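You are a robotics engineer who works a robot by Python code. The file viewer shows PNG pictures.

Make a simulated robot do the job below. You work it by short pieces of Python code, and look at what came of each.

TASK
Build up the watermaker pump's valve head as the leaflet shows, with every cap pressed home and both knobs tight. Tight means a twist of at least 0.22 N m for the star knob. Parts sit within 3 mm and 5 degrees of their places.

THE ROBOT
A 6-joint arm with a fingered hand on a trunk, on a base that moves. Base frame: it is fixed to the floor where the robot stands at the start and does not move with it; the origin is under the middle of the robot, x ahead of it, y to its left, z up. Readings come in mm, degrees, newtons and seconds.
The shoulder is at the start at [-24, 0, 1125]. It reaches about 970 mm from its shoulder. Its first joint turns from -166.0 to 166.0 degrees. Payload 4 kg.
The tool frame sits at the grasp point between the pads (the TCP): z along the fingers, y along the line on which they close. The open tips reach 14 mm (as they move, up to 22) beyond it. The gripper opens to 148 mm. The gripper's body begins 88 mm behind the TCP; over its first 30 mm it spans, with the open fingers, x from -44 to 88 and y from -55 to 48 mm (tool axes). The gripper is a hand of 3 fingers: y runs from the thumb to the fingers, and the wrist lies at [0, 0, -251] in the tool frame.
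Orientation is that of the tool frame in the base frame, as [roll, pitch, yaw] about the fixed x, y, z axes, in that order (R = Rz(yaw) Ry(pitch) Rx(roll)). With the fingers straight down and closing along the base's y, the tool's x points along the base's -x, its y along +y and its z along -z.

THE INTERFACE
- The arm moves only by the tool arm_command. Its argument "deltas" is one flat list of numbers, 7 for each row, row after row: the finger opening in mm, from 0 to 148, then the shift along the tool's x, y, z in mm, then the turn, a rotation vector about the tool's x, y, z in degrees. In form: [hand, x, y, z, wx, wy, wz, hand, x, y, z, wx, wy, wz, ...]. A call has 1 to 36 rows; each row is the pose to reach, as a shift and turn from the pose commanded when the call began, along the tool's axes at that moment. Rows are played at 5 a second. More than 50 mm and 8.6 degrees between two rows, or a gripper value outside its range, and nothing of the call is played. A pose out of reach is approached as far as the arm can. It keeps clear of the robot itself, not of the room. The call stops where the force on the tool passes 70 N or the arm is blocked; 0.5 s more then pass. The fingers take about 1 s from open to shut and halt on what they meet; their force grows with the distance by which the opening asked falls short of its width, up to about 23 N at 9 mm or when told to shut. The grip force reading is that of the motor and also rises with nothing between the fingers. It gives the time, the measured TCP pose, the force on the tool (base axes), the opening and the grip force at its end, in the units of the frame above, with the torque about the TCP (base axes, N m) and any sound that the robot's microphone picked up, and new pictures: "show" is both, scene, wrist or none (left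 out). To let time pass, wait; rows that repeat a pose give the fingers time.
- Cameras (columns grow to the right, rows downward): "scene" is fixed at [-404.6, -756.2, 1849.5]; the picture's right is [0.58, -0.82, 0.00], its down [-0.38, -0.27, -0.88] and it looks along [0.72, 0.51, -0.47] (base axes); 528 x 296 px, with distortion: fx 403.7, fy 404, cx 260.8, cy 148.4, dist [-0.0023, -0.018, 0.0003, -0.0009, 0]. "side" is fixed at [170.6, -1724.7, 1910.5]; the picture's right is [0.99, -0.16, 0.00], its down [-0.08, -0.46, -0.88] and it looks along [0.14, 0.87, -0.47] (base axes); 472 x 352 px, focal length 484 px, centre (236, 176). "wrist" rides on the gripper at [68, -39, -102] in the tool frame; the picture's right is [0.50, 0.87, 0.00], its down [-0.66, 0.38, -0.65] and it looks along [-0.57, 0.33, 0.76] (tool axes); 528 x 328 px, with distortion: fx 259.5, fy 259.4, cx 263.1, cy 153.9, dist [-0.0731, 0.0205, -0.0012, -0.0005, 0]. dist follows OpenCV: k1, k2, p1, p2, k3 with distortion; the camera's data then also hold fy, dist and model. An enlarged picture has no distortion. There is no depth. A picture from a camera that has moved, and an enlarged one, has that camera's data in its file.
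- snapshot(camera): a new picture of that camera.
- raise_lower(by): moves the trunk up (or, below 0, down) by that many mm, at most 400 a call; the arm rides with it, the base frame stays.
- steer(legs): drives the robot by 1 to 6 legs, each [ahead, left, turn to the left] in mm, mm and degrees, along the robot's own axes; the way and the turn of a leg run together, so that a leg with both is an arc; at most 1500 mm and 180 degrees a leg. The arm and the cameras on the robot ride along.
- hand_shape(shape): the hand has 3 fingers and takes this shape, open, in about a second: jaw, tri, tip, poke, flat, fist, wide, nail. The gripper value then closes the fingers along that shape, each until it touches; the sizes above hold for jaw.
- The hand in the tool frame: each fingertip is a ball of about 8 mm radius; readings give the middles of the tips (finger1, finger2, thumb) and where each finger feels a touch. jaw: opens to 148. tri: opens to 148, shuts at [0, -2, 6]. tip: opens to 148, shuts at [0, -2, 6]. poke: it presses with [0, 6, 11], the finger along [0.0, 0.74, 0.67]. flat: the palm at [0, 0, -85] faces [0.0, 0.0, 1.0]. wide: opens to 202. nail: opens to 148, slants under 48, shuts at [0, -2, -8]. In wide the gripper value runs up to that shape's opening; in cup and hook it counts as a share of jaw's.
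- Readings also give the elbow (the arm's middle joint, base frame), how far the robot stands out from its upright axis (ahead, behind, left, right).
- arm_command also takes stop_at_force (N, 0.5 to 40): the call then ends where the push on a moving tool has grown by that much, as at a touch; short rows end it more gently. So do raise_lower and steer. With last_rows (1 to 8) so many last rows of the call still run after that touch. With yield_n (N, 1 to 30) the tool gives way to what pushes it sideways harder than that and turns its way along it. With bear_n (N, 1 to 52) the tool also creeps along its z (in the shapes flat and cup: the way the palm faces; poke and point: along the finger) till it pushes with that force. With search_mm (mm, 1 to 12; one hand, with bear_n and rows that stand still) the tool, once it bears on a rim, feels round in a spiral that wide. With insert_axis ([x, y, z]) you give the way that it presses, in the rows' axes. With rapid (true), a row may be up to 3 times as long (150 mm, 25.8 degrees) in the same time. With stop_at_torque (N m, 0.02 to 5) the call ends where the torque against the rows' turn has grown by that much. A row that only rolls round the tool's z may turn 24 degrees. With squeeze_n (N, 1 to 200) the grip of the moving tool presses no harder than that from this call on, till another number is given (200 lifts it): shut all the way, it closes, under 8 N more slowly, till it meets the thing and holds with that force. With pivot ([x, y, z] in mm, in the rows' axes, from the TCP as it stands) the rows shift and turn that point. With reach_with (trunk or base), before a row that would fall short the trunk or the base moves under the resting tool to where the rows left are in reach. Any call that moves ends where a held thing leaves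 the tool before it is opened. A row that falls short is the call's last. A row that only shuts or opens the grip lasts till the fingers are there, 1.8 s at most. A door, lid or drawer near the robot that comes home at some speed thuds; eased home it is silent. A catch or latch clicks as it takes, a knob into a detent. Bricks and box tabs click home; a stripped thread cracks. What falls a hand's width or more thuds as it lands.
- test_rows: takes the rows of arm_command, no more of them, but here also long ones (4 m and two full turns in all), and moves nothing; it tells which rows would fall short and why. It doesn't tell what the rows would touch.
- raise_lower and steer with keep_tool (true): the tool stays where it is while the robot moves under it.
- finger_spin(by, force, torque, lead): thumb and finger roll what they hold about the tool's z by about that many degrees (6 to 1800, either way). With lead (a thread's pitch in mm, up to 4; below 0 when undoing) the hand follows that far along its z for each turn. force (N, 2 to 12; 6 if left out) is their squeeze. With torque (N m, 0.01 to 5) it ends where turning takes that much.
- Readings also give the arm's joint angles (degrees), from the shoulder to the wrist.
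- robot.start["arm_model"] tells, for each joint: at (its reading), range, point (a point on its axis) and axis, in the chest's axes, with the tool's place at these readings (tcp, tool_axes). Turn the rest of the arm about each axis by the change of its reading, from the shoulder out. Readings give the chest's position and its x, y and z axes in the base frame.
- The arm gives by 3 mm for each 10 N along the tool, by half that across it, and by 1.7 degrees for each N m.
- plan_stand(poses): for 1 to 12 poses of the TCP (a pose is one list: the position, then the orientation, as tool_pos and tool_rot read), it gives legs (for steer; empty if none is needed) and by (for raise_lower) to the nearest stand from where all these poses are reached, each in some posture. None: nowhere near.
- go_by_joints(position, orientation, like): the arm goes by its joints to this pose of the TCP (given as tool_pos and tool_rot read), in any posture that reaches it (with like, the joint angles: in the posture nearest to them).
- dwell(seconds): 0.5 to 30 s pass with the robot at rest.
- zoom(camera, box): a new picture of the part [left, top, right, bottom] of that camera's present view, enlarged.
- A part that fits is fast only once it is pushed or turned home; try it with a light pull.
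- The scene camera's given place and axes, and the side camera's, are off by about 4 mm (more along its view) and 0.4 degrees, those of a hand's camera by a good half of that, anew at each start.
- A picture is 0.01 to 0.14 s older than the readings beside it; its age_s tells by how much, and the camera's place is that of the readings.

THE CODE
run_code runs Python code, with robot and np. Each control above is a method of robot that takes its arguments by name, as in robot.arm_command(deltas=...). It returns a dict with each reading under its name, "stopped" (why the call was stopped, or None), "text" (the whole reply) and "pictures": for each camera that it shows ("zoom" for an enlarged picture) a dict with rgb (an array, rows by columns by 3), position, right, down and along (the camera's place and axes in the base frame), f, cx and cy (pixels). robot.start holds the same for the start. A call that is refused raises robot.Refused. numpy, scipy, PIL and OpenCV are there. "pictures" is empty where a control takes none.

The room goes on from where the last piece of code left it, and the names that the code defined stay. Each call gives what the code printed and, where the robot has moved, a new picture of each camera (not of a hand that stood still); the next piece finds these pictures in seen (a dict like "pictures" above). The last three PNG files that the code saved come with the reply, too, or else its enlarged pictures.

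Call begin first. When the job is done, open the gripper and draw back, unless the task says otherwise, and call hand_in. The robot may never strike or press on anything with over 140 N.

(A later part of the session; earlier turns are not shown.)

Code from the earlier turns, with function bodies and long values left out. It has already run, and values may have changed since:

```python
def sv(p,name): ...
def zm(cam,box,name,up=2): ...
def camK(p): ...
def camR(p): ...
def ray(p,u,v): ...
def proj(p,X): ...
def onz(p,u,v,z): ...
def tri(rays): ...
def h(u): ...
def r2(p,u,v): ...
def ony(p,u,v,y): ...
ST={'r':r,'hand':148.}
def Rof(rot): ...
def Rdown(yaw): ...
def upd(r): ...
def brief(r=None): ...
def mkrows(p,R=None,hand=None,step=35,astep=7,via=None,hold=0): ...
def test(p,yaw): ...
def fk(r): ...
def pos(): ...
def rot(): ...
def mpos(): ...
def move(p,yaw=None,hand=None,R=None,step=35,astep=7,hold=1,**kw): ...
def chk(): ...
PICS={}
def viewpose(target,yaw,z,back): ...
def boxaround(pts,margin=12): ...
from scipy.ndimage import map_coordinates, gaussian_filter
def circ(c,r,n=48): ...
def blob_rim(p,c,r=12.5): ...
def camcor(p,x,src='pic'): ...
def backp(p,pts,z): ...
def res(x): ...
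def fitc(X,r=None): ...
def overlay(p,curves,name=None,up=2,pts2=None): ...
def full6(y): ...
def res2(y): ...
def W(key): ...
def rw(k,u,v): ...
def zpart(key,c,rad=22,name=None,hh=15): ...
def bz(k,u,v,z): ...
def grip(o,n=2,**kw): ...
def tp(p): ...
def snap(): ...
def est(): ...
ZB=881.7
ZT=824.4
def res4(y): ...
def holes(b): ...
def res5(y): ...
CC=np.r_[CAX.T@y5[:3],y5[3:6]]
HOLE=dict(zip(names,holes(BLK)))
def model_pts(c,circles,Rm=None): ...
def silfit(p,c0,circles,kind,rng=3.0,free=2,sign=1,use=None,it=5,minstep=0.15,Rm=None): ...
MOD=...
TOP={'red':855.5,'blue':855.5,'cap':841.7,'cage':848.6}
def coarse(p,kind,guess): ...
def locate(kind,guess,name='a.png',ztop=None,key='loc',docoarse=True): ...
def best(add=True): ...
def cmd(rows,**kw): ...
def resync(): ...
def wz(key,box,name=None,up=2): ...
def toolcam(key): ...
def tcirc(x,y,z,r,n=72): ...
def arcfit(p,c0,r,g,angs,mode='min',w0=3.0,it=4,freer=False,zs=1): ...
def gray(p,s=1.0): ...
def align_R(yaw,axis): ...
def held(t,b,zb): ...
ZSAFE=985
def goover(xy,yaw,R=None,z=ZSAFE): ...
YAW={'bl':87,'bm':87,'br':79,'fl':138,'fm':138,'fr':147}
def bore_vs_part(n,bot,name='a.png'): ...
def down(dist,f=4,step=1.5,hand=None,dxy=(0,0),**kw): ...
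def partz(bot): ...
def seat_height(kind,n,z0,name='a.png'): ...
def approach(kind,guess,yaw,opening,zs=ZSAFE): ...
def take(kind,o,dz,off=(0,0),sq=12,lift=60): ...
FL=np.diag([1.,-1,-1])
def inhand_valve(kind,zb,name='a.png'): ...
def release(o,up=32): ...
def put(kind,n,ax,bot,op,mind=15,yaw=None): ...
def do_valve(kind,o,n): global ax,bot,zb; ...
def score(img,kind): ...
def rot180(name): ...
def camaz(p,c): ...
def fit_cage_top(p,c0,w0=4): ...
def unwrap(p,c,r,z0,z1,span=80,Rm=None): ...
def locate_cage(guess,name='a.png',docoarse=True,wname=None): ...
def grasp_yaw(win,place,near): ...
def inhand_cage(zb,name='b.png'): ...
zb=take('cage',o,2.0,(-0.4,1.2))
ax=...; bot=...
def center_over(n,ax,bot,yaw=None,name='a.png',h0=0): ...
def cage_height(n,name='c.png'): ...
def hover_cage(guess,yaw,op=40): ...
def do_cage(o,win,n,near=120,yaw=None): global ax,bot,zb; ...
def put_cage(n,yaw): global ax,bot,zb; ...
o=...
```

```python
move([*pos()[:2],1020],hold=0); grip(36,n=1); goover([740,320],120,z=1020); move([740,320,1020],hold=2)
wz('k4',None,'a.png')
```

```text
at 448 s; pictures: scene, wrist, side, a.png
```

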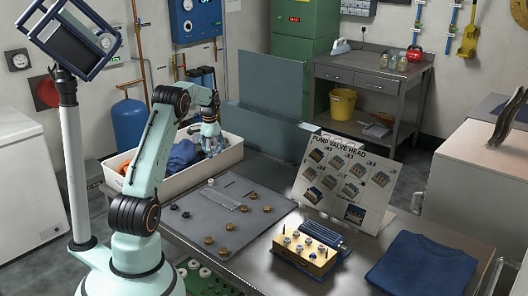

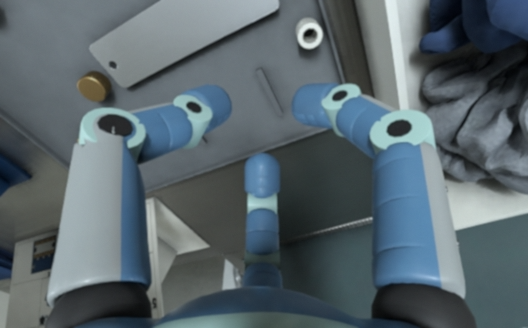

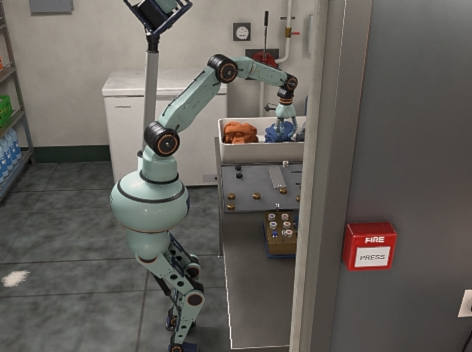

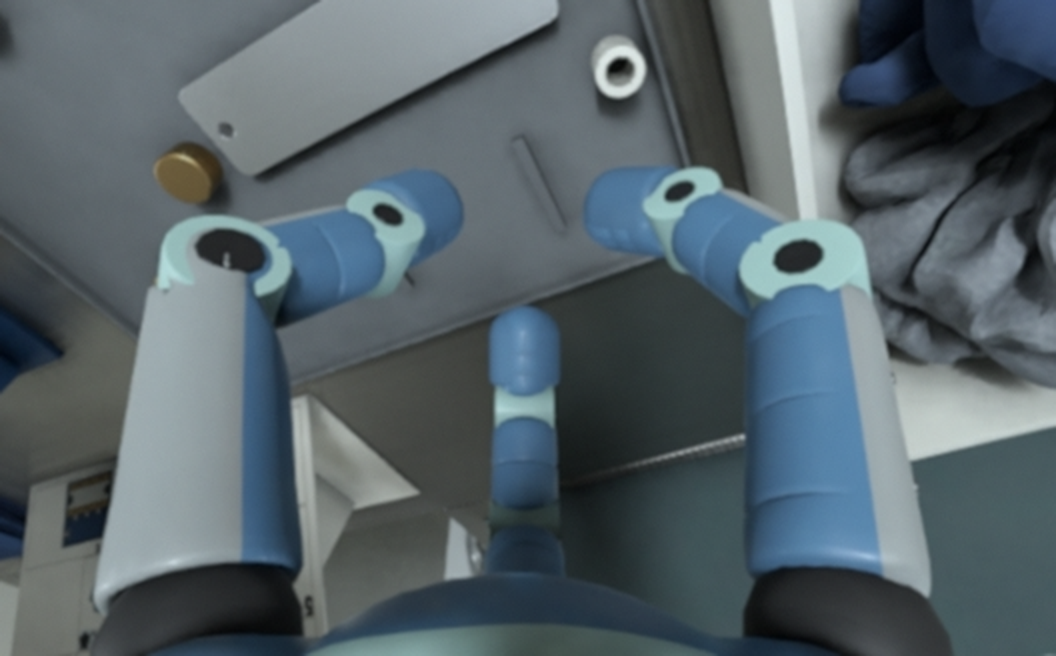

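```python
for z in (925,930,935,940,945):
    A=np.array([onz(W('k3'),u,v,z)[:2] for u,v in [(303,290),(365,253),(446,199),(526,141)]]); B=np.array([bz('k4',u,v,z)[:2] for u,v in [(769,3),(783,110),(798,215)]])
    print(z,np.polyval(np.polyfit(A[:,0],A[:,1],1),[765,833]),np.polyval(np.polyfit(B[:,0],B[:,1],1),[765,833]))
print('inner rim',bz('k4',803,110,935))
print('foot',[bz('k4',u,v,822)[:2] for u,v in [(709,3),(728,100),(748,190)]],[bz('k4',u,v,830)[:2] for u,v in [(709,3),(728,100),(748,190)]])
print('tray rim',[bz('k4',u,v,832)[:2] for u,v in [(641,3),(662,80),(686,160)]])
print('cage',bz('k4',619,72,848.6))
print('plate corners',[bz('k4',u,v,835)[:2] for u,v in [(176,96),(250,178),(562,18),(226,130)]])
```

```text
925 [420.82 415.49] [413.61 406.82]
930 [412.8  407.47] [412.04 405.25]
935 [404.78 399.45] [410.46 403.67]
940 [396.76 391.43] [408.89 402.09]
945 [388.75 383.42] [407.31 400.52]
inner rim [783.97 415.36 935.  ]
foot [array([766.89, 416.59]), array([821.79, 410.32]), array([886.2 , 404.99])] [array([764.43, 415.09]), array([817.87, 408.99]), array([880.59, 403.8 ])]
tray rim [array([746.95, 384.43]), array([788.14, 379.78]), array([840.01, 375.48])]
cage [766.95 360.77 848.6 ]
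plate corners [array([656.29, 142.37]), array([713.44, 138.94]), array([732.78, 346.59]), array([684.76, 150.97])]
at 448 s; pictures: none, as the robot has not moved
```

```python
move([765,356,985],174); resync()
r=down(985-903.6,4,step=5); brief()
o=locate_cage([767,360.7],'a.png',wname='b.png')
zm('scene',[180,130,260,200],'c.png')
```

```text
t 454.0 pos [767.6, 354.7, 903.7] rot [179.9, -0.1, 173.7] F [0.9, -0.8, 0.4] M [-0.03, -0.01, 0.01] open 36.7 grip 0.1 stopped None {"joints allow a turn about the tool's z of": [230.0, -110.0]}
cage at [766.94 361.69 848.6 ] rel [  0.15   6.99 -55.46] r 12.74 7.49 diff [-0.02  0.    0.  ] res 0.06 0.06
at 454 s; pictures: scene, wrist, side, a.png, b.png, c.png
```

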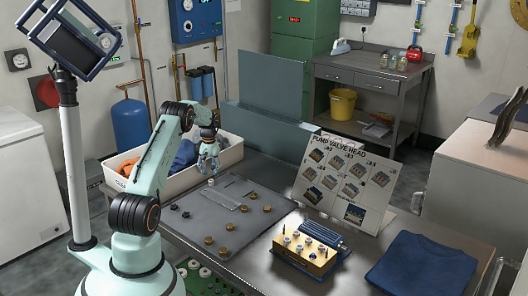

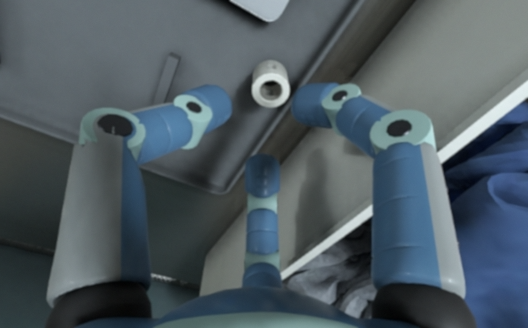

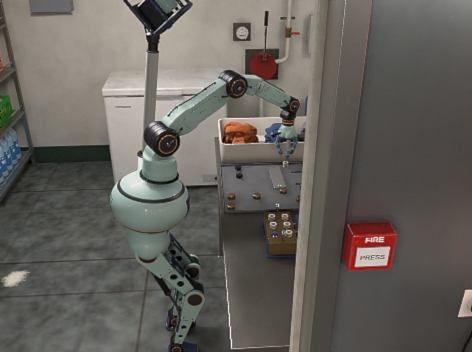

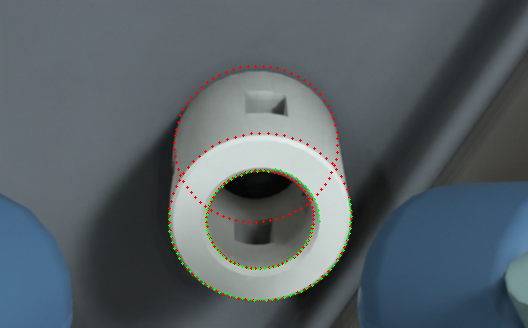

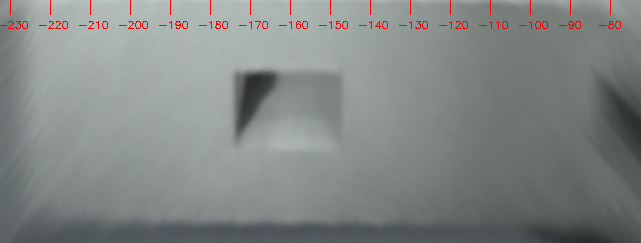

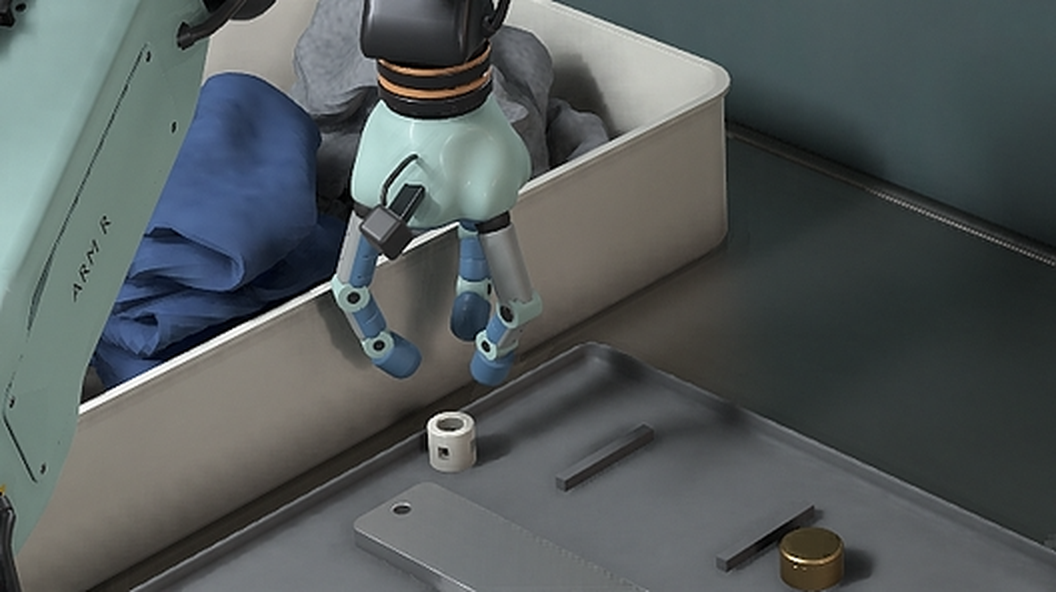

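```python
c,d=o
r=down(-d[2]-26,4,step=4,dxy=d[:2]-(rot()@[-0.4,1.2,0])[:2]); brief()
o=locate_cage(c,'a.png',docoarse=False); c,d=o
r=down(-d[2]-1.8,4,step=3,dxy=d[:2]-(rot()@[-0.4,1.2,0])[:2]); brief()
if not r['stopped']:
    r=grip(0,n=3,squeeze_n=12); brief(); zb=best()[0][2]-ZT; print(zb)
    move(pos()+[0,0,12],step=6,hold=0); move(pos()+[0,-15,40],step=12)
```

```text
t 456.0 pos [766.8, 361.0, 875.9] rot [179.9, -0.1, 173.7] F [0.2, -0.7, 1.0] M [0.0, 0.01, -0.03] open 36.7 grip 0.1 stopped None {"joints allow a turn about the tool's z of": [230.0, -110.0]}
cage at [766.76 362.25 848.6 ] rel [  0.12   1.22 -26.66] r 12.70 7.47 diff [0.1 0.1 0. ] res 0.04 0.03
t 458.3 pos [764.6, 361.0, 849.8] rot [179.9, -0.1, 173.7] F [-1.0, -0.1, -1.3] M [-0.01, -0.01, 0.03] open 36.7 grip 0.0 stopped None {"joints allow a turn about the tool's z of": [230.0, -110.0]}
t 459.8 pos [764.6, 361.1, 849.8] rot [179.9, -0.1, 173.7] F [0.1, 0.4, -0.9] M [-0.01, 0.0, 0.01] open 20.9 grip 12.1 stopped None {'mean force': [0.02, -0.18, 0.18], 'touch': [[9.3, 7.1, 5.9], [-11.8, 7.3, 6.6], [0.2, -12.0, 5.1]], "joints allow a turn about the tool's z of": [230.0, -110.0]}
25.568602999087716
at 463 s; pictures: scene, wrist, side, a.png
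```

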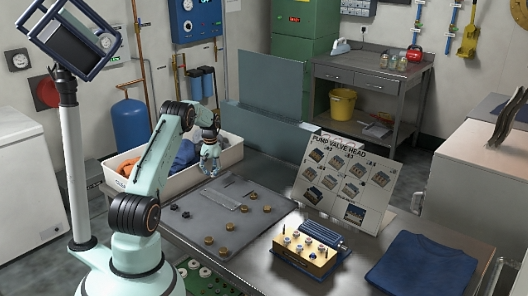

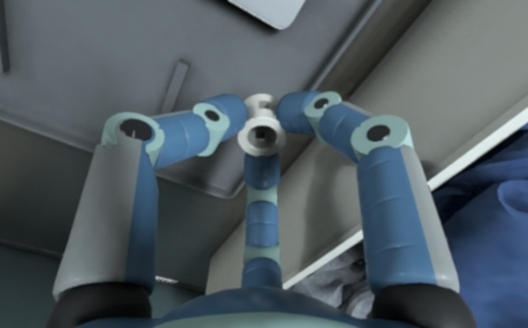

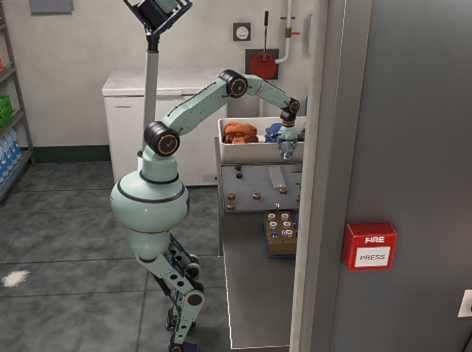

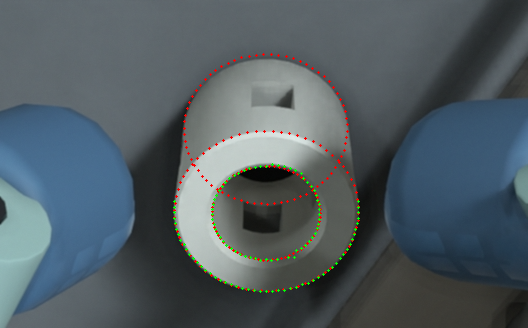

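```python
move([750,300,985],hold=0); move([640,0,985],100)
print(put_cage('fr',57.2))
```

```text
top [-1.36  1.53  1.37] [-0.39  0.11  0.  ] 0.04 bottom [-1.21  1.15 23.77] 41 0.03
[ 0.01 -0.02  1.  ] [-1.19  1.12 25.57]
bore seen-known [-0.17 -0.27] 45 0.03 part bottom [ 553.51 -290.2   907.02] need [  0.8   -2.33 -25.32]
bore seen-known [-0.09 -0.23] 45 0.04 part bottom [ 554.64 -293.75  901.95] need [ -0.26   1.27 -20.25]
bore seen-known [ 0.42 -0.43] 45 0.04 part bottom [ 554.87 -292.52  899.45] need [  0.03  -0.16 -17.75]
depth 2.6 [ 0.3  -1.24] [0.3, 0.0, -0.4] True
 F [0.74 1.46 0.35]
depth 10.1 [ 0.08 -1.09] [0.2, -0.1, 1.0] True
fr cage top over block 14.7 side off [-0.03  0.  ] res 0.07
True
at 485 s; pictures: scene, wrist, side, c.png
```

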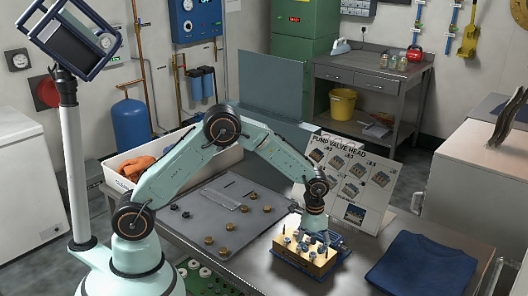

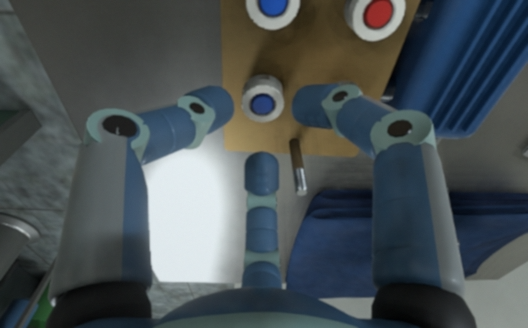

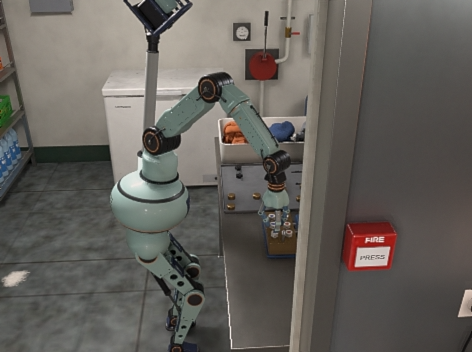

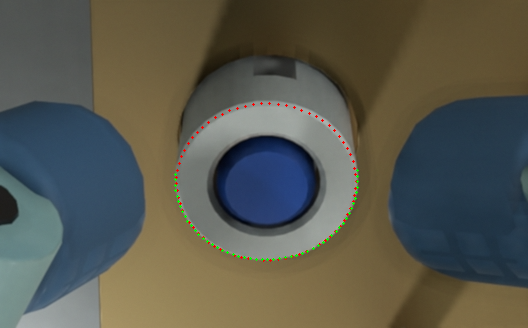

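```python
move([*pos()[:2],960],hold=0); grip(4,n=2,squeeze_n=200)
def touch_top(n,ztop,yaw,f=8,zs=960,more=0):
    goover(HOLE[n],yaw,z=zs); resync()
    move([*HOLE[n],ztop+15+8],yaw,hold=2); 
    T=best()[0]; move(pos()+[*(HOLE[n]-T[:2]),-2],hold=2)
    r=down(10,f,step=1.0)
    r=cmd([[ST['hand'],0,0,1.0+more,0,0,0]]*5)
    T=best()[0]; tz=[t[2] for t in r.get('touch',[]) if t] if r.get('touch') else []
    print(n,'TCP z-ZB %.2f'%(T[2]-ZB),'tips z',[t[2] for t in r['fingertips']],'touch',tz,'F',r.get('mean force'),'xy',T[:2]-HOLE[n],[k for k in r if 'sound' in k or 'hear' in k])
    move(pos()+[0,0,10],hold=0)
    return T[2]
for n,yw in (('fr',57),('br',79),('bm',87),('fm',87),('fl',118),('bl',87)):
    touch_top(n,ZB+14,yw,more=1.5)
```

```text
fr TCP z-ZB 29.53 tips z [5.8, 6.3, 6.1] touch [15.3, 14.7, 14.8] F [-0.68, 0.78, 13.5] xy [-0.23  0.54] []
br TCP z-ZB 29.53 tips z [5.9, 5.8, 5.9] touch [14.8, 15.8, 14.8] F [-0.32, 0.11, 6.51] xy [-0.88  0.05] []
bm TCP z-ZB 28.55 tips z [4.3, 6.1, 5.6] touch [14.4] F [-0.57, -0.51, 6.22] xy [ 0.55 -1.83] []
fm TCP z-ZB 28.95 tips z [5.1, 4.9, 6.5] touch [14.6, 14.2, 15.3] F [-0.14, 1.31, 11.96] xy [-1.11  2.55] []
fl TCP z-ZB 29.52 tips z [6.0, 6.0, 6.5] touch [14.5, 14.9, 15.6] F [-0.1, -0.12, 7.38] xy [0.6  0.97] []
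bl TCP z-ZB 29.32 tips z [5.6, 5.9, 5.4] touch [14.8, 15.4, 15.0] F [-0.08, 0.21, 7.44] xy [ 0.65 -0.31] []
at 536 s; pictures: scene, wrist, side
```

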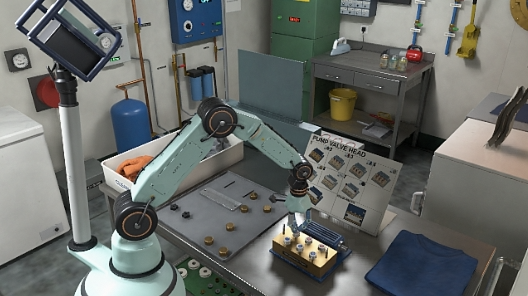

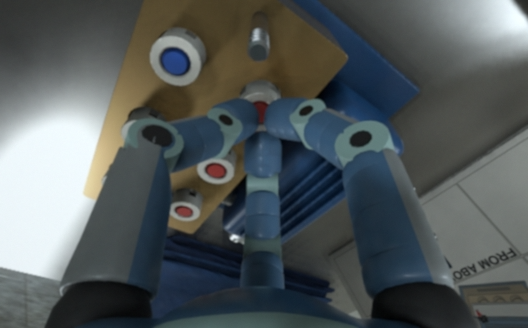

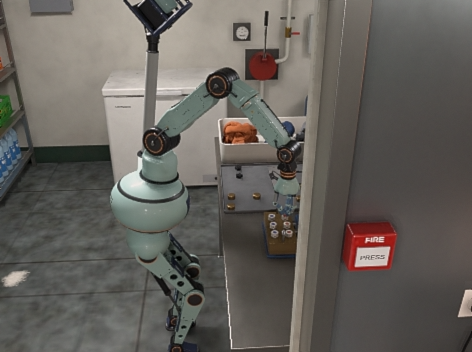

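```python
def hover_cap(guess,yaw,op=48):
    move([*pos()[:2],ZSAFE],hold=0); grip(op,n=1); goover(guess,yaw); resync(); move([*guess,TOP['cap']+60],yaw,hold=2)
    return locate_cap(guess)
def locate_cap(guess,name='a.png',docoarse=True):
    c=np.array([guess[0],guess[1],TOP['cap']],float)
    if docoarse:
        b=coarse(camcor(snap(),CC),'cap',c)
        if b is None or b[0]>12: print('NOT FOUND',b); return None
        c[:2]=b[1][:2]
    zpart('loc',c-[0,0,9],rad=23,hh=11); p=W('loc')
    f=silfit(p,c,MOD['cap'],'cap',free='r',rng=4); c=f['c']; T,Rt=tp(PICS['loc'])
    if name: overlay(p,[model_pts(c,MOD['cap'][:1]+MOD['cap'][-1:])],name,up=1,pts2=f['E'])
    print('cap at',c,'rel',c-T,'n',f['n'],'res %.2f dr %.2f'%(f['res'],f['dr']))
    return c,c-T
o=hover_cap([562,82],100)
move(pos()+o[1]+[0,0,30],hold=2); o=locate_cap(o[0],'b.png',False)
```

```text
cap at [564.15  81.06 841.7 ] rel [  2.11  -0.15 -60.74] n 90 res 0.07 dr -0.30
cap at [563.95  81.34 841.7 ] rel [  0.8   -0.61 -30.14] n 89 res 0.07 dr -0.29
at 542 s; pictures: scene, wrist, side, a.png, b.png
```

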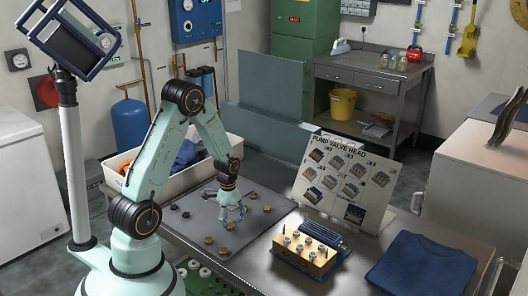

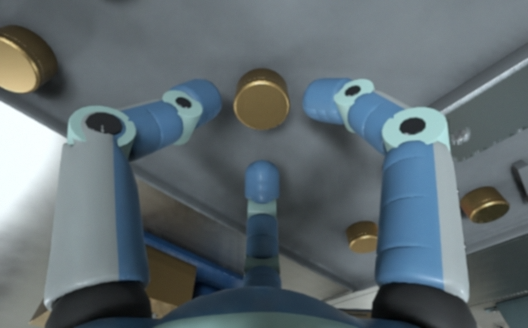

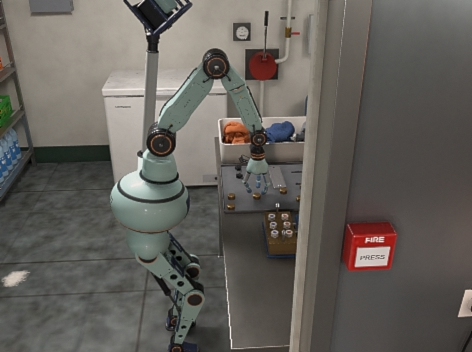

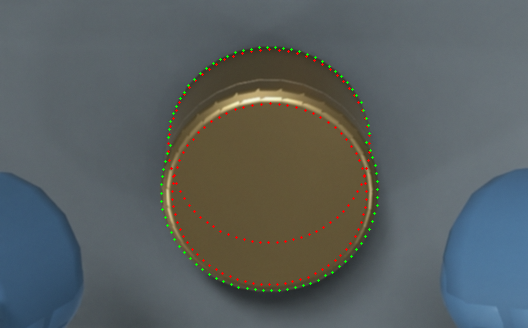

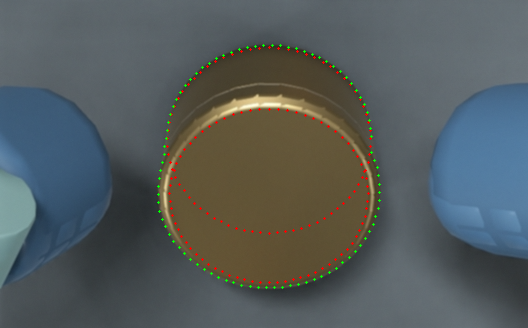

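```python
MOD['cap']=[(15.3,0),(16.5,-.6),(17,-1.8),(17,-17.3)]
o=locate_cap(o[0],None,False)
p=W('loc'); c=o[0]
for zz in (-0.5,0,0.5): print(zz,arcfit(p,[c[0],c[1],ZT+zz],17,gaussian_filter(score(p['rgb'],'cap'),0.8),camaz(p,c)+np.linspace(-35,35,41),'fall',2.0)['c']-c)
def inhand_cap(zb,name='b.png'):
    wz('g2',[205,68,323,185]); p=toolcam('g2')
    t=silfit(p,[-0.4,1.2,zb-17.3],MOD['cap'],'cap',rng=3.5,free=2,Rm=FL,use=lambda d,n:n[1]>-0.1)
    b=arcfit(p,[t['c'][0],t['c'][1],zb],17,gaussian_filter(score(p['rgb'],'cap'),0.8),-30+np.linspace(-38,38,41),'fall',2.0)
    if name: overlay(p,[tcirc(*t['c'],15.3),tcirc(*b['c'],17)],name,up=1,pts2=np.vstack([t['E'],proj(p,b['X'])]))
    print('top',t['c'],t['n'],round(t['res'],2),'bottom',b['c'],b['n'],round(b['res'],2))
    return t['c'],b['c']
zb=take('cap',o,1.0,(-0.4,1.2),sq=16)
if zb: t,b=inhand_cap(zb); ax,bot=held(t,b,zb); print(ax,bot)
```

```text
cap at [563.97  81.3  841.7 ] rel [  0.82  -0.64 -30.14] n 90 res 0.07 dr -0.02
-0.5 [  0.07  -0.07 -17.8 ]
0 [ -0.06   0.09 -17.3 ]
0.5 [ -0.19   0.24 -16.8 ]
t 545.4 pos [564.3, 81.5, 842.6] rot [179.9, 0.1, 100.2] F [0.9, 0.1, -0.7] M [0.01, -0.01, -0.04] open 26.9 grip 10.8 stopped None {'mean force': [0.07, 0.07, 0.1], 'touch': [[14.3, 8.9, 5.7], [-14.8, 7.8, 5.2], [-0.7, -15.8, 6.1]], "joints allow a turn about the tool's z of": [190.0, -150.0]}
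zg 842.1715005841453
top [-1.7   2.28  0.47] 41 0.17 bottom [-1.3   2.05 17.77] 41 0.03
[ 0.02 -0.01  1.  ] [-1.3   2.05 17.77]
at 547 s; pictures: scene, wrist, side, b.png
```

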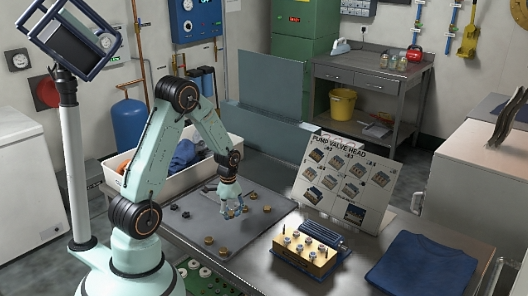

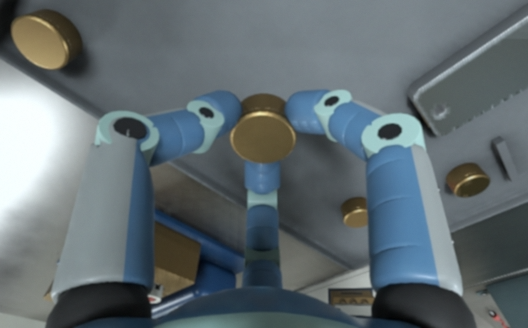

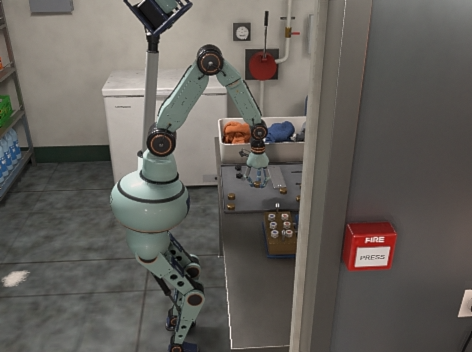

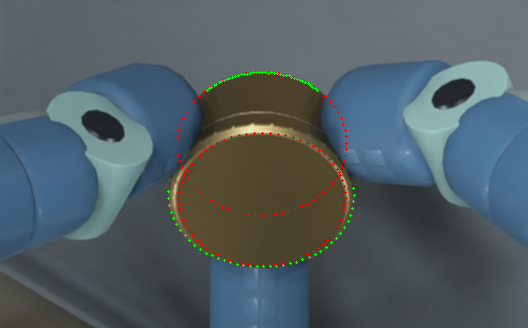

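```python
def bore_vs_part(n,bot,name='a.png',mode=None):
    wz('k',[212,45,316,130]); p=W('k'); T,Rt=tp(PICS['k'])
    az=camaz(p,HOLE[n])
    f=arcfit(p,[*HOLE[n],ZB],13.15,np.log(gaussian_filter(np.asarray(p['rgb'])[...,0].astype(float),1)+5),az+np.linspace(-50,50,45),'rise',2.0) if mode=='old' else None
    if f is None:
        im=np.asarray(p['rgb']).astype(float); g=gaussian_filter(im[...,0]-im[...,2],1.0)
        f=arcfit(p,[*HOLE[n],ZB],13.15,g,az+np.linspace(-52,52,45),'rise',2.5)
    B=T+Rt@bot
    if name: overlay(p,[circ(f['c'],13.15,72),circ(B,17,72)],name,up=1,pts2=proj(p,f['X']))
    print('bore seen-known',f['c'][:2]-HOLE[n],f['n'],round(f['res'],2),'part bottom',B,'need',f['c']-B)
    return f['c']-B,np.r_[HOLE[n],ZB]-B
YAWC=dict(bm=105,fm=83,bl=105,br=61,fl=111,fr=55)
ax=np.array([0,0,1.]); bot=np.r_[0.65*b[:2]+0.35*t[:2],zb]
n='bm'; dv=center_over(n,ax,bot,YAWC[n],h0=14.5)
```

```text
bore seen-known [0.16 0.3 ] 45 0.03 part bottom [ 614.58 -241.74  907.98] need [ -1.36  -1.14 -26.28]
bore seen-known [-0.03 -0.23] 45 0.03 part bottom [ 613.04 -243.54  904.3 ] need [ -0.02   0.13 -22.6 ]
bore seen-known [-0.02  0.33] 45 0.03 part bottom [ 613.25 -243.09  900.72] need [ -0.22   0.24 -19.02]
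at 554 s; pictures: scene, wrist, side, a.png
```

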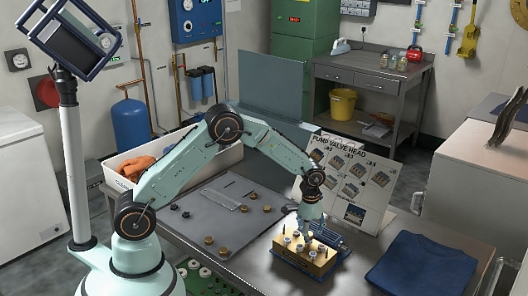

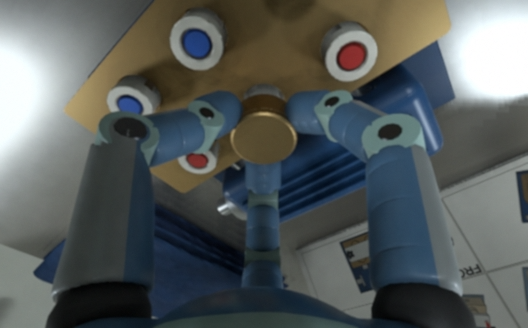

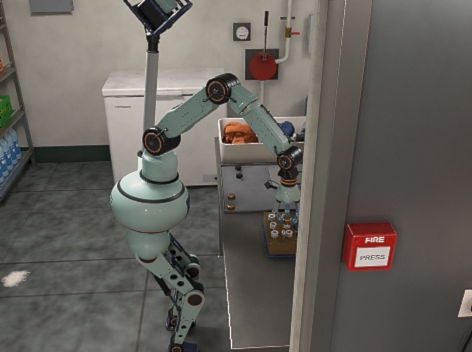

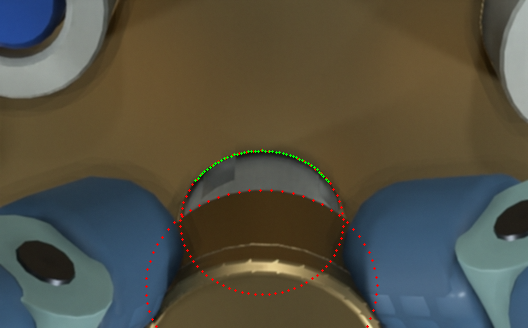

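```python
r=down(-dv[2]+1,5,step=1.2); print(r['text']); print('gap',partz(bot)[2]-ZB,partz(bot)[:2]-HOLE[n])
wz('g',[200,60,330,190],'b.png')
```

```text
time_s: 557.9
tool_pos: [609.9, -242.5, 897.7]
tool_rot: [-179.9, 0.5, 104.6]
ft_force: [-0.2, 1.0, 1.8]
moment: [-0.01, -0.01, 0.01]
opening: 27.1
grip_force: 16.4
shape: tip
fingertips: [[17.7, 12.4, 6.1], [-18.7, 13.1, 5.5], [0.3, -19.7, 4.5]]
touch: [[13.9, 9.0, 5.0], [-15.4, 9.5, 5.1], [-0.7, -15.2, 5.0]]
joint angles: [38.9, 38.6, 0.0, 90.2, 6.4, 45.1, -57.7]
elbow: [410.2, -55.0, 1362.7]
joints allow a turn about the tool's z of: [230.0, -110.0]
trunk travel left (down, up): [-275.0, 42.0]
robot x, y, heading: [196.0, 109.1, 0.1]
stands out: [476.0, 278.0, 353.0, 409.0]
chest position: [138.7, 108.3, 1129.6]
chest axes: [[0.9912, 0.0014, -0.1321], [-0.0014, 1.0, -0.0001], [0.1321, 0.0003, 0.9912]]
gap -0.4929656450950688 [-0.66  0.03]
at 558 s; pictures: scene, wrist, side, b.png
```

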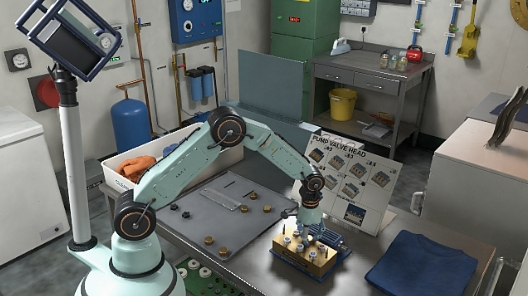

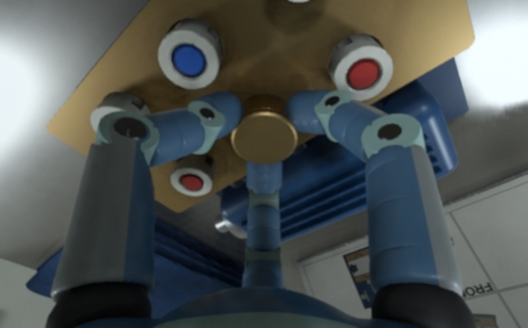

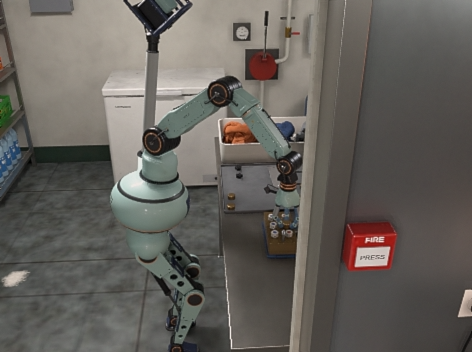

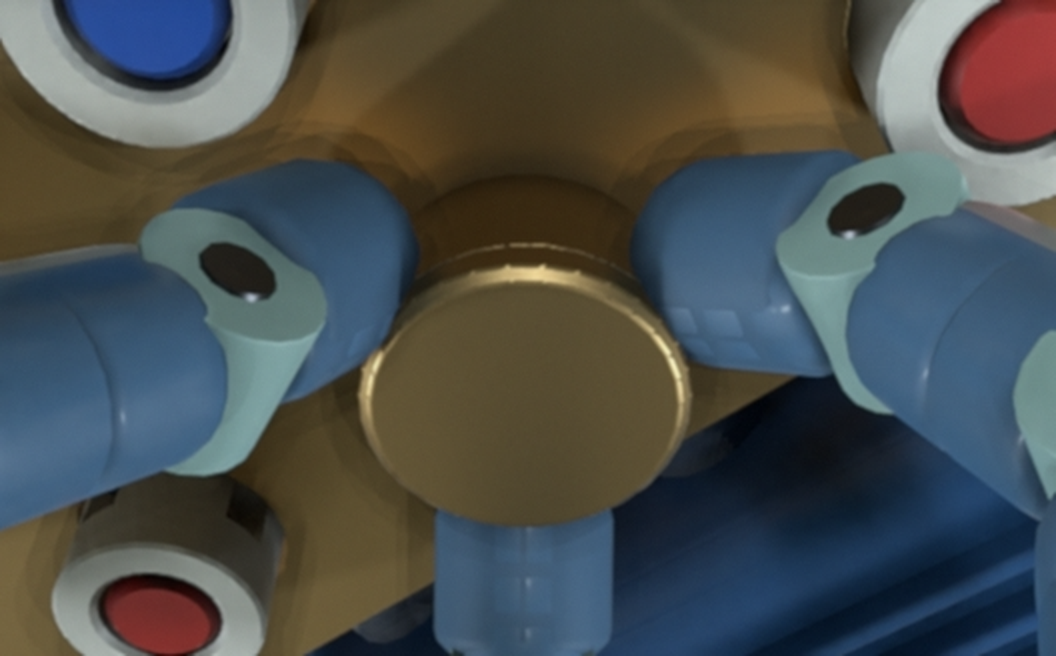

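```python
release(42,up=30); grip(4,n=2,squeeze_n=200)
T=best()[0]; move(pos()+[*(HOLE[n]-T[:2]),ZB+17.5+15+4-T[2]],hold=2)
r=down(8,4,step=1.0); print(r['text'].split('\n')[-1])
def extra(r): return {k:v for k,v in r.items() if k not in('text','pictures','time_s','tool_pos','tool_rot','ft_force','moment','opening','grip_force','stopped','shape','fingertips','joint angles','elbow','trunk travel left (down, up)','robot x, y, heading','stands out','chest position','chest axes','mean force','touch',"joints allow a turn about the tool's z of")}
for i in range(14):
    r=cmd([[4,0,0,1.3,0,0,0]]*4); T=best()[0]
    print('z %.2f fk %.2f'%(T[2]-ZB,fk(r)[0][2]-ZB),'tips',[t[2] for t in r['fingertips']],r['opening'],'F',r.get('mean force'),extra(r))
    if r['mean force'][2]>38: break
```

```text
stopped in row 6: the force on the tool changed by as much as was asked; the commanded pose now lies on the row's line, as far along as the tool got
z 34.46 fk 34.34 tips [6.1, 6.3, 4.9] 5.1 F [0.42, -0.12, 2.65] {}
z 34.28 fk 34.09 tips [6.5, 6.3, 5.9] 4.0 F [-1.59, -0.25, 7.16] {}
z 33.97 fk 33.66 tips [5.8, 6.3, 5.9] 3.8 F [-0.5, -0.2, 9.23] {}
z 34.34 fk 34.47 tips [4.6, 5.2, 5.3] 5.0 F [-1.23, -0.35, 13.05] {}
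z 34.57 fk 34.71 tips [5.5, 6.0, 5.7] 3.9 F [-1.23, 0.26, 16.24] {}
z 34.57 fk 34.75 tips [5.5, 6.0, 5.7] 4.7 F [-1.13, 0.84, 17.9] {}
z 34.58 fk 34.79 tips [5.5, 6.0, 5.7] 5.0 F [-1.01, 1.25, 20.33] {}
z 34.02 fk 33.57 tips [5.5, 6.0, 5.7] 3.9 F [-1.19, 1.15, 22.91] {}
z 34.11 fk 33.76 tips [6.2, 6.0, 5.7] 4.4 F [-1.85, 0.94, 26.51] {}
z 34.28 fk 33.89 tips [5.6, 6.8, 6.2] 3.2 F [-2.61, 1.21, 29.44] {}
z 34.43 fk 34.10 tips [5.6, 6.1, 6.0] 3.7 F [-2.12, 0.65, 33.75] {}
z 34.54 fk 34.24 tips [5.5, 6.1, 6.0] 3.1 F [-2.28, 1.27, 35.57] {}
z 33.92 fk 33.74 tips [5.5, 6.1, 6.0] 4.9 F [-0.76, -0.24, 37.45] {}
z 34.23 fk 34.05 tips [5.5, 6.1, 6.1] 3.5 F [-3.14, 1.35, 40.48] {}
at 580 s; pictures: scene, wrist, side
```

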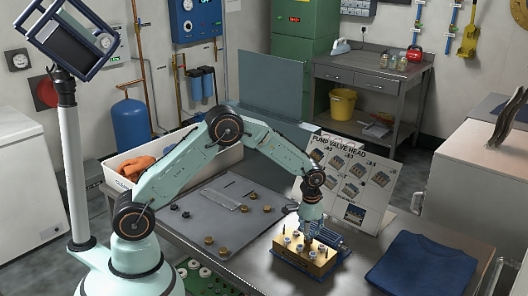

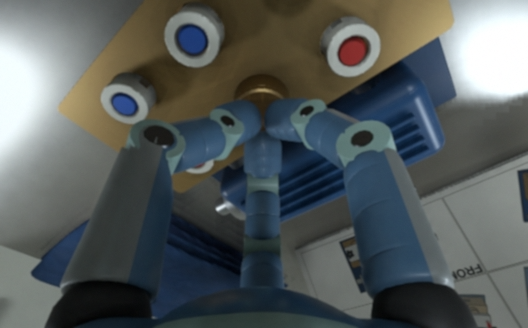

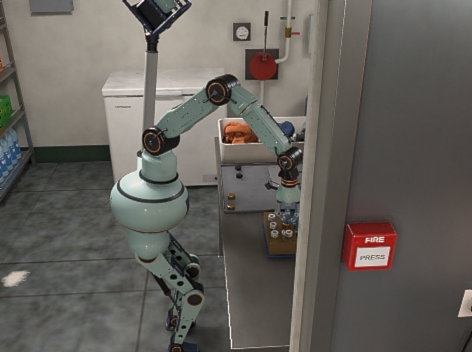

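```python
move(pos()+[0,0,18],step=5,hold=2); brief(); resync(); move(pos()+[0,0,15]); grip(44,n=2)
zpart('s',np.r_[HOLE[n],ZB+9],rad=22,hh=11,name='a.png')
zm('side',[268,205,302,238],'b.png')
p=W('s'); f=silfit(p,np.r_[HOLE[n],ZB+19],MOD['cap'],'cap',use=lambda d,n:n[1]>0,minstep=0.02); print(f and f['c'][:2]-HOLE[n])
T=best()[0]; move(pos()+[*(HOLE[n]-T[:2]-(rot()@[-0.4,1.2,0])[:2]),ZB+19.5-T[2]],step=8,hold=2); brief()
r=grip(0,n=3,squeeze_n=16); brief()
for i in range(5):
    r=cmd([[0,0,0,-0.7,0,0,0]]*5); print('z %.2f'%(best()[0][2]-ZB),r['mean force'],extra(r))
    if r['mean force'][2]<-3.5: break
```

```text
t 582.2 pos [614.7, -243.8, 917.0] rot [179.8, 0.2, 104.7] F [-0.7, 0.6, 4.0] M [0.05, 0.0, -0.01] open 2.8 grip 0.1 stopped None {'mean force': [-0.43, -1.15, 4.21], 'touch': [[10.9, 5.2, 15.8], None, None], "joints allow a turn about the tool's z of": [230.0, -110.0]}
[-0.94  1.26]
t 585.6 pos [609.9, -243.0, 900.2] rot [179.9, 0.1, 104.7] F [-0.2, -0.3, -0.3] M [-0.01, 0.0, 0.02] open 44.6 grip 0.1 stopped None {'mean force': [-0.03, -0.24, -0.48], "joints allow a turn about the tool's z of": [230.0, -110.0]}
t 587.2 pos [609.9, -242.8, 898.6] rot [179.9, 0.1, 104.7] F [-1.0, 1.5, 0.1] M [-0.04, 0.03, -0.03] open 29.1 grip 16.2 stopped None {'mean force': [-0.52, 0.35, -0.07], 'touch': [[15.1, 7.7, 4.2], [-14.5, 7.8, 5.4], [-0.5, -15.7, 4.4]], "joints allow a turn about the tool's z of": [230.0, -110.0]}
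z 16.81 [-1.77, 2.4, -2.29] {}
z 16.82 [-1.27, 2.49, -4.97] {}
at 589 s; pictures: scene, wrist, side, a.png, b.png
```

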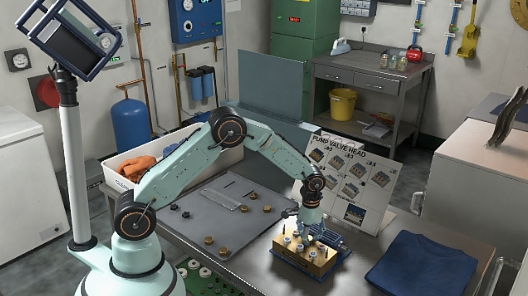

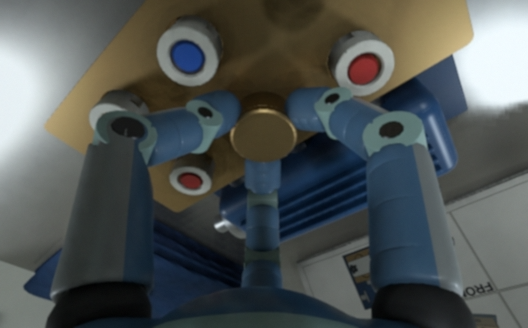

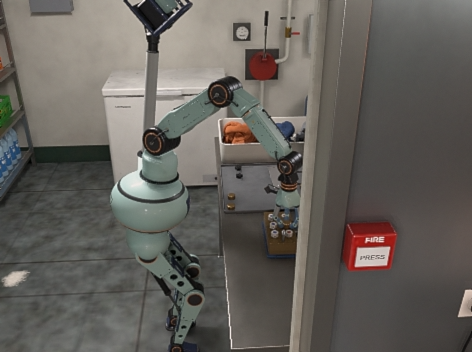

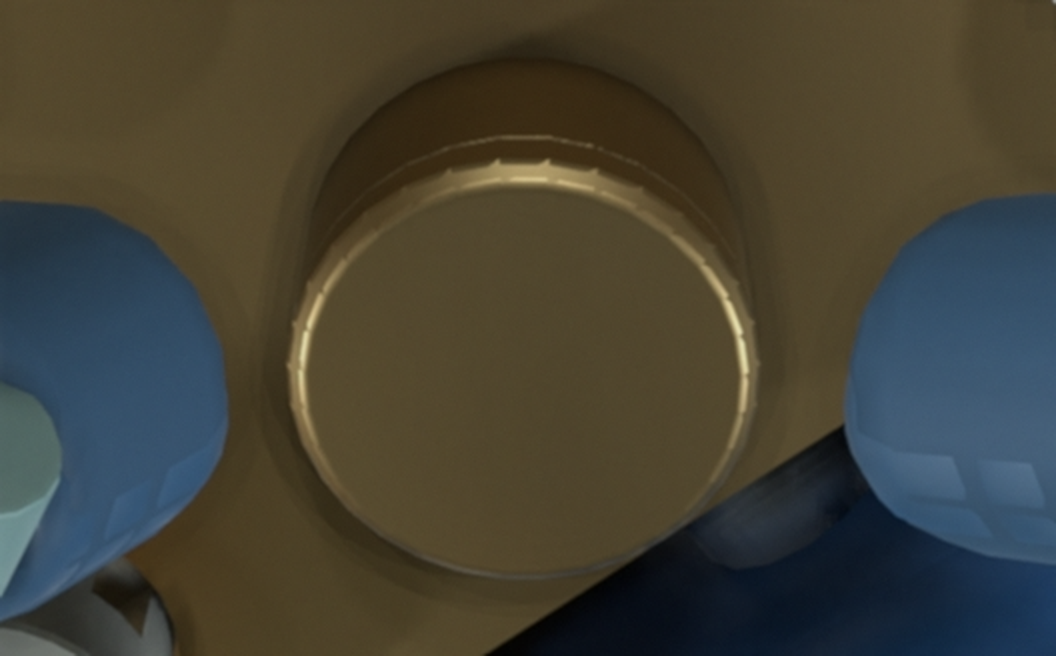

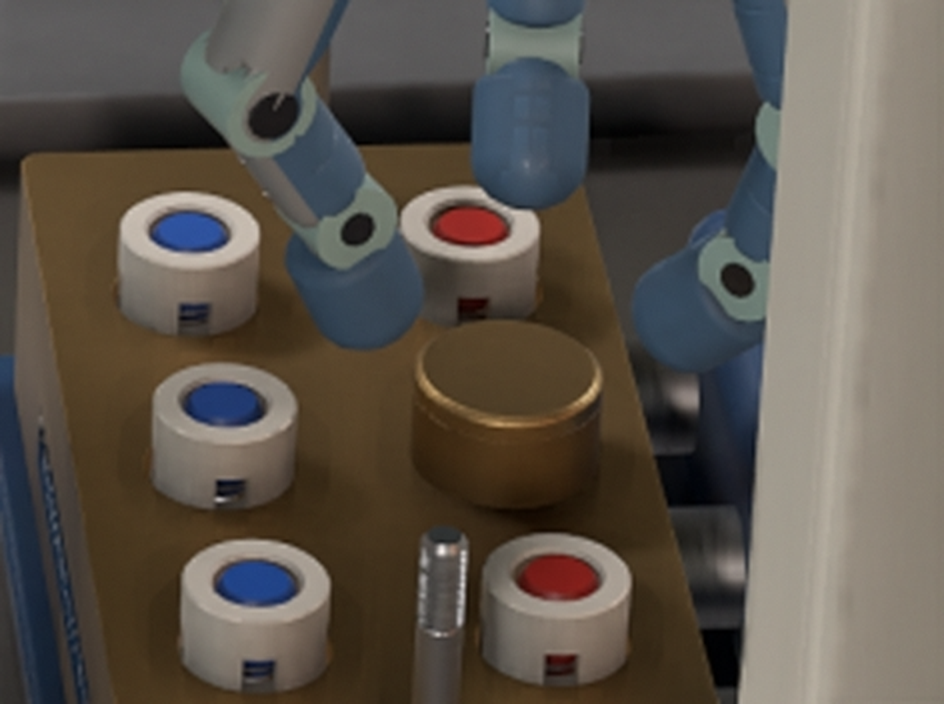

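```python
cmd([[0,0,0,1.4,0,0,0]]*2); release(42)
def fetch_cap(guess,yaw):
    global zb,ax,bot
    o=hover_cap(guess,yaw)
    if o is None: return False
    move(pos()+o[1]+[0,0,30],hold=2); o=locate_cap(o[0],'a.png',False)
    zb=take('cap',o,1.2,(-0.4,1.2),sq=16)
    if not zb: return False
    t,b=inhand_cap(zb); ax=np.array([0,0,1.]); bot=np.r_[0.65*b[:2]+0.35*t[:2],zb]
    return np.linalg.norm((t-b)[:2])<1.2 and np.linalg.norm(bot[:2])<5
def set_cap(n):
    dv=center_over(n,ax,bot,YAWC[n],h0=14.5,name='c.png')
    if dv is None or np.linalg.norm(dv[:2])>0.9: print('not centred'); return False
    r=down(-dv[2]+1.5,5,step=1.2)
    for i in range(3):
        gap=partz(bot)[2]-ZB; print('gap %.1f'%gap,partz(bot)[:2]-HOLE[n],r['ft_force'],bool(r['stopped']),extra(r).keys())
        if gap<2.5: return True
        r=cmd([[0,0,0,0.8,0,0,0]]*6); F=np.array(r['mean force']); print(' F',F)
        s=F[:2]/max(np.linalg.norm(F[:2]),0.5)*0.7
        move(pos()+[s[0],s[1],1.2],hold=3); r=down(gap+2,6,step=1.2)
    return False
n='fm'
if fetch_cap([690.5,108.5],100) and set_cap(n):
    for i in range(4):
        r=cmd([[0,0,0,-0.8,0,0,0]]*5); print('z %.2f'%(best()[0][2]-ZB),r['mean force'],extra(r))
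        if r['mean force'][2]<-3.5: break
```

```text
cap at [692.37 107.48 841.7 ] rel [  2.79  -0.59 -59.94] n 89 res 0.07 dr 0.01
cap at [692.07 108.01 841.7 ] rel [  1.21  -0.29 -31.7 ] n 89 res 0.08 dr -0.05
unexpected touch
t 601.5 pos [692.7, 106.6, 845.9] rot [179.7, -0.5, 99.6] F [-1.4, -3.6, 11.0] M [0.3, -0.04, 0.01] open 47.9 grip 0.1 stopped None {'mean force': [-0.32, -2.11, 9.13], 'touch': [[29.5, 12.0, 10.2], None, None], "joints allow a turn about the tool's z of": [180.0, -160.0]}
at 601 s; pictures: scene, wrist, side, a.png
```

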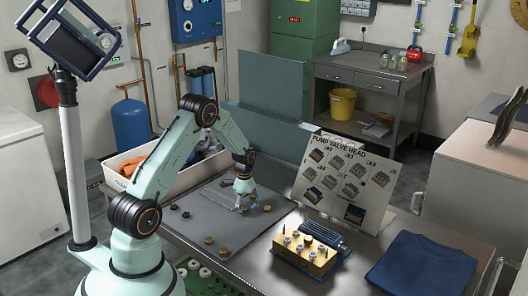

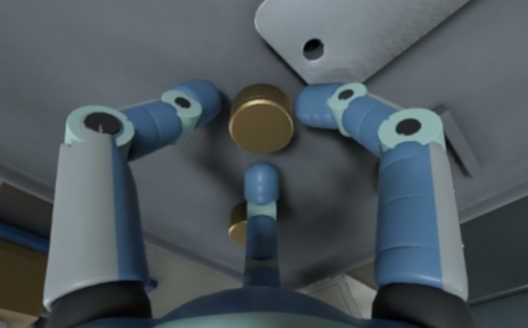

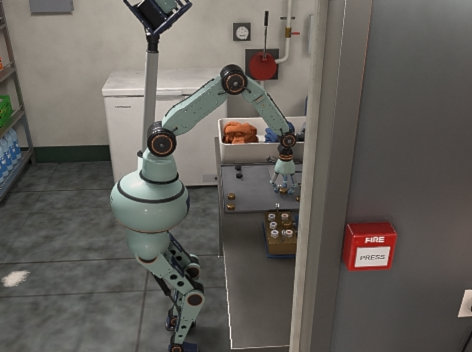

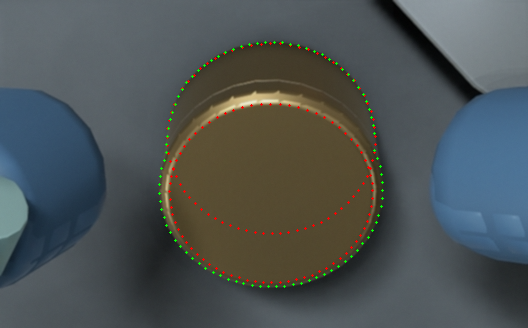

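```python
move(pos()+[0,0,32],step=8,hold=2); resync()
def take(kind,o,dz,off=(0,0),sq=12,lift=60):
    c,d=o
    r=down(-d[2]-dz,3.5,step=3,dxy=d[:2]-(rot()@[off[0],off[1],0])[:2])
    if r['stopped'] or r.get('touch'): print('unexpected touch'); brief(); return None
    r=grip(0,n=3,squeeze_n=sq); brief(); zg=best()[0][2]
    if not r.get('touch') or any(x is None for x in r['touch']): print('not all touch'); return None
    move(pos()+[0,0,12],step=6,hold=0); move(pos()+[0,0,lift-12]); print('zg',zg)
    return zg-ZT
def hover_cap(guess,yaw,op=45):
    if np.linalg.norm(pos()[:2]-guess)>10:
        move([*pos()[:2],ZSAFE],hold=0); grip(op,n=1); goover(guess,yaw); resync()
    else: grip(op,n=1)
    move([*guess,TOP['cap']+60],yaw,hold=2)
    return locate_cap(guess)
if fetch_cap([692,108],55) and set_cap(n):
    for i in range(4):
        r=cmd([[0,0,0,-0.8,0,0,0]]*5); print('z %.2f'%(best()[0][2]-ZB),r['mean force'],extra(r))
        if r['mean force'][2]<-3.5: break
```

```text
cap at [691.98 106.65 841.7 ] rel [  1.1   -1.63 -59.89] n 87 res 0.06 dr -0.05
cap at [692.07 106.87 841.7 ] rel [  0.61  -0.37 -31.46] n 87 res 0.07 dr -0.10
t 611.2 pos [691.9, 106.7, 841.5] rot [180.0, -0.1, 55.0] F [-0.5, -0.5, -0.9] M [0.01, 0.03, 0.0] open 28.8 grip 11.4 stopped None {'mean force': [0.04, 0.08, 0.03], 'touch': [[14.3, 8.4, 3.8], [-15.1, 7.9, 6.6], [-1.9, -16.1, 4.9]], "joints allow a turn about the tool's z of": [130.0, -200.0]}
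zg 841.6225226218598
top [-1.27  0.95 -0.08] 41 0.12 bottom [-0.66  0.83 17.22] 41 0.06
bore seen-known [ 0.16 -0.41] 45 0.03 part bottom [ 562.54 -237.32  909.29] need [ -0.92   0.22 -27.59]
bore seen-known [ 0.07 -0.3 ] 45 0.03 part bottom [ 561.76 -238.06  903.82] need [ -0.23   1.07 -22.12]
bore seen-known [ 0.04 -0.38] 45 0.03 part bottom [ 560.72 -236.85  900.97] need [  0.78  -0.22 -19.27]
bore seen-known [ 0.07 -0.53] 45 0.03 part bottom [ 561.63 -236.5   899.81] need [ -0.09  -0.73 -18.11]
bore seen-known [ 0.46 -0.87] 45 0.03 part bottom [ 561.74 -238.12  898.9 ] need [  0.19   0.56 -17.2 ]
gap -0.1 [ 0.17 -0.17] [0.4, -0.1, 1.2] True dict_keys(['stopped in row 16'])
z 17.13 [0.02, -0.39, 0.11] {}
z 18.22 [0.44, -0.22, -0.29] {}
z 18.47 [0.09, 0.32, -0.68] {}
z 19.41 [-0.09, 0.12, -0.72] {}
at 632 s; pictures: scene, wrist, side, a.png, b.png, c.png
```

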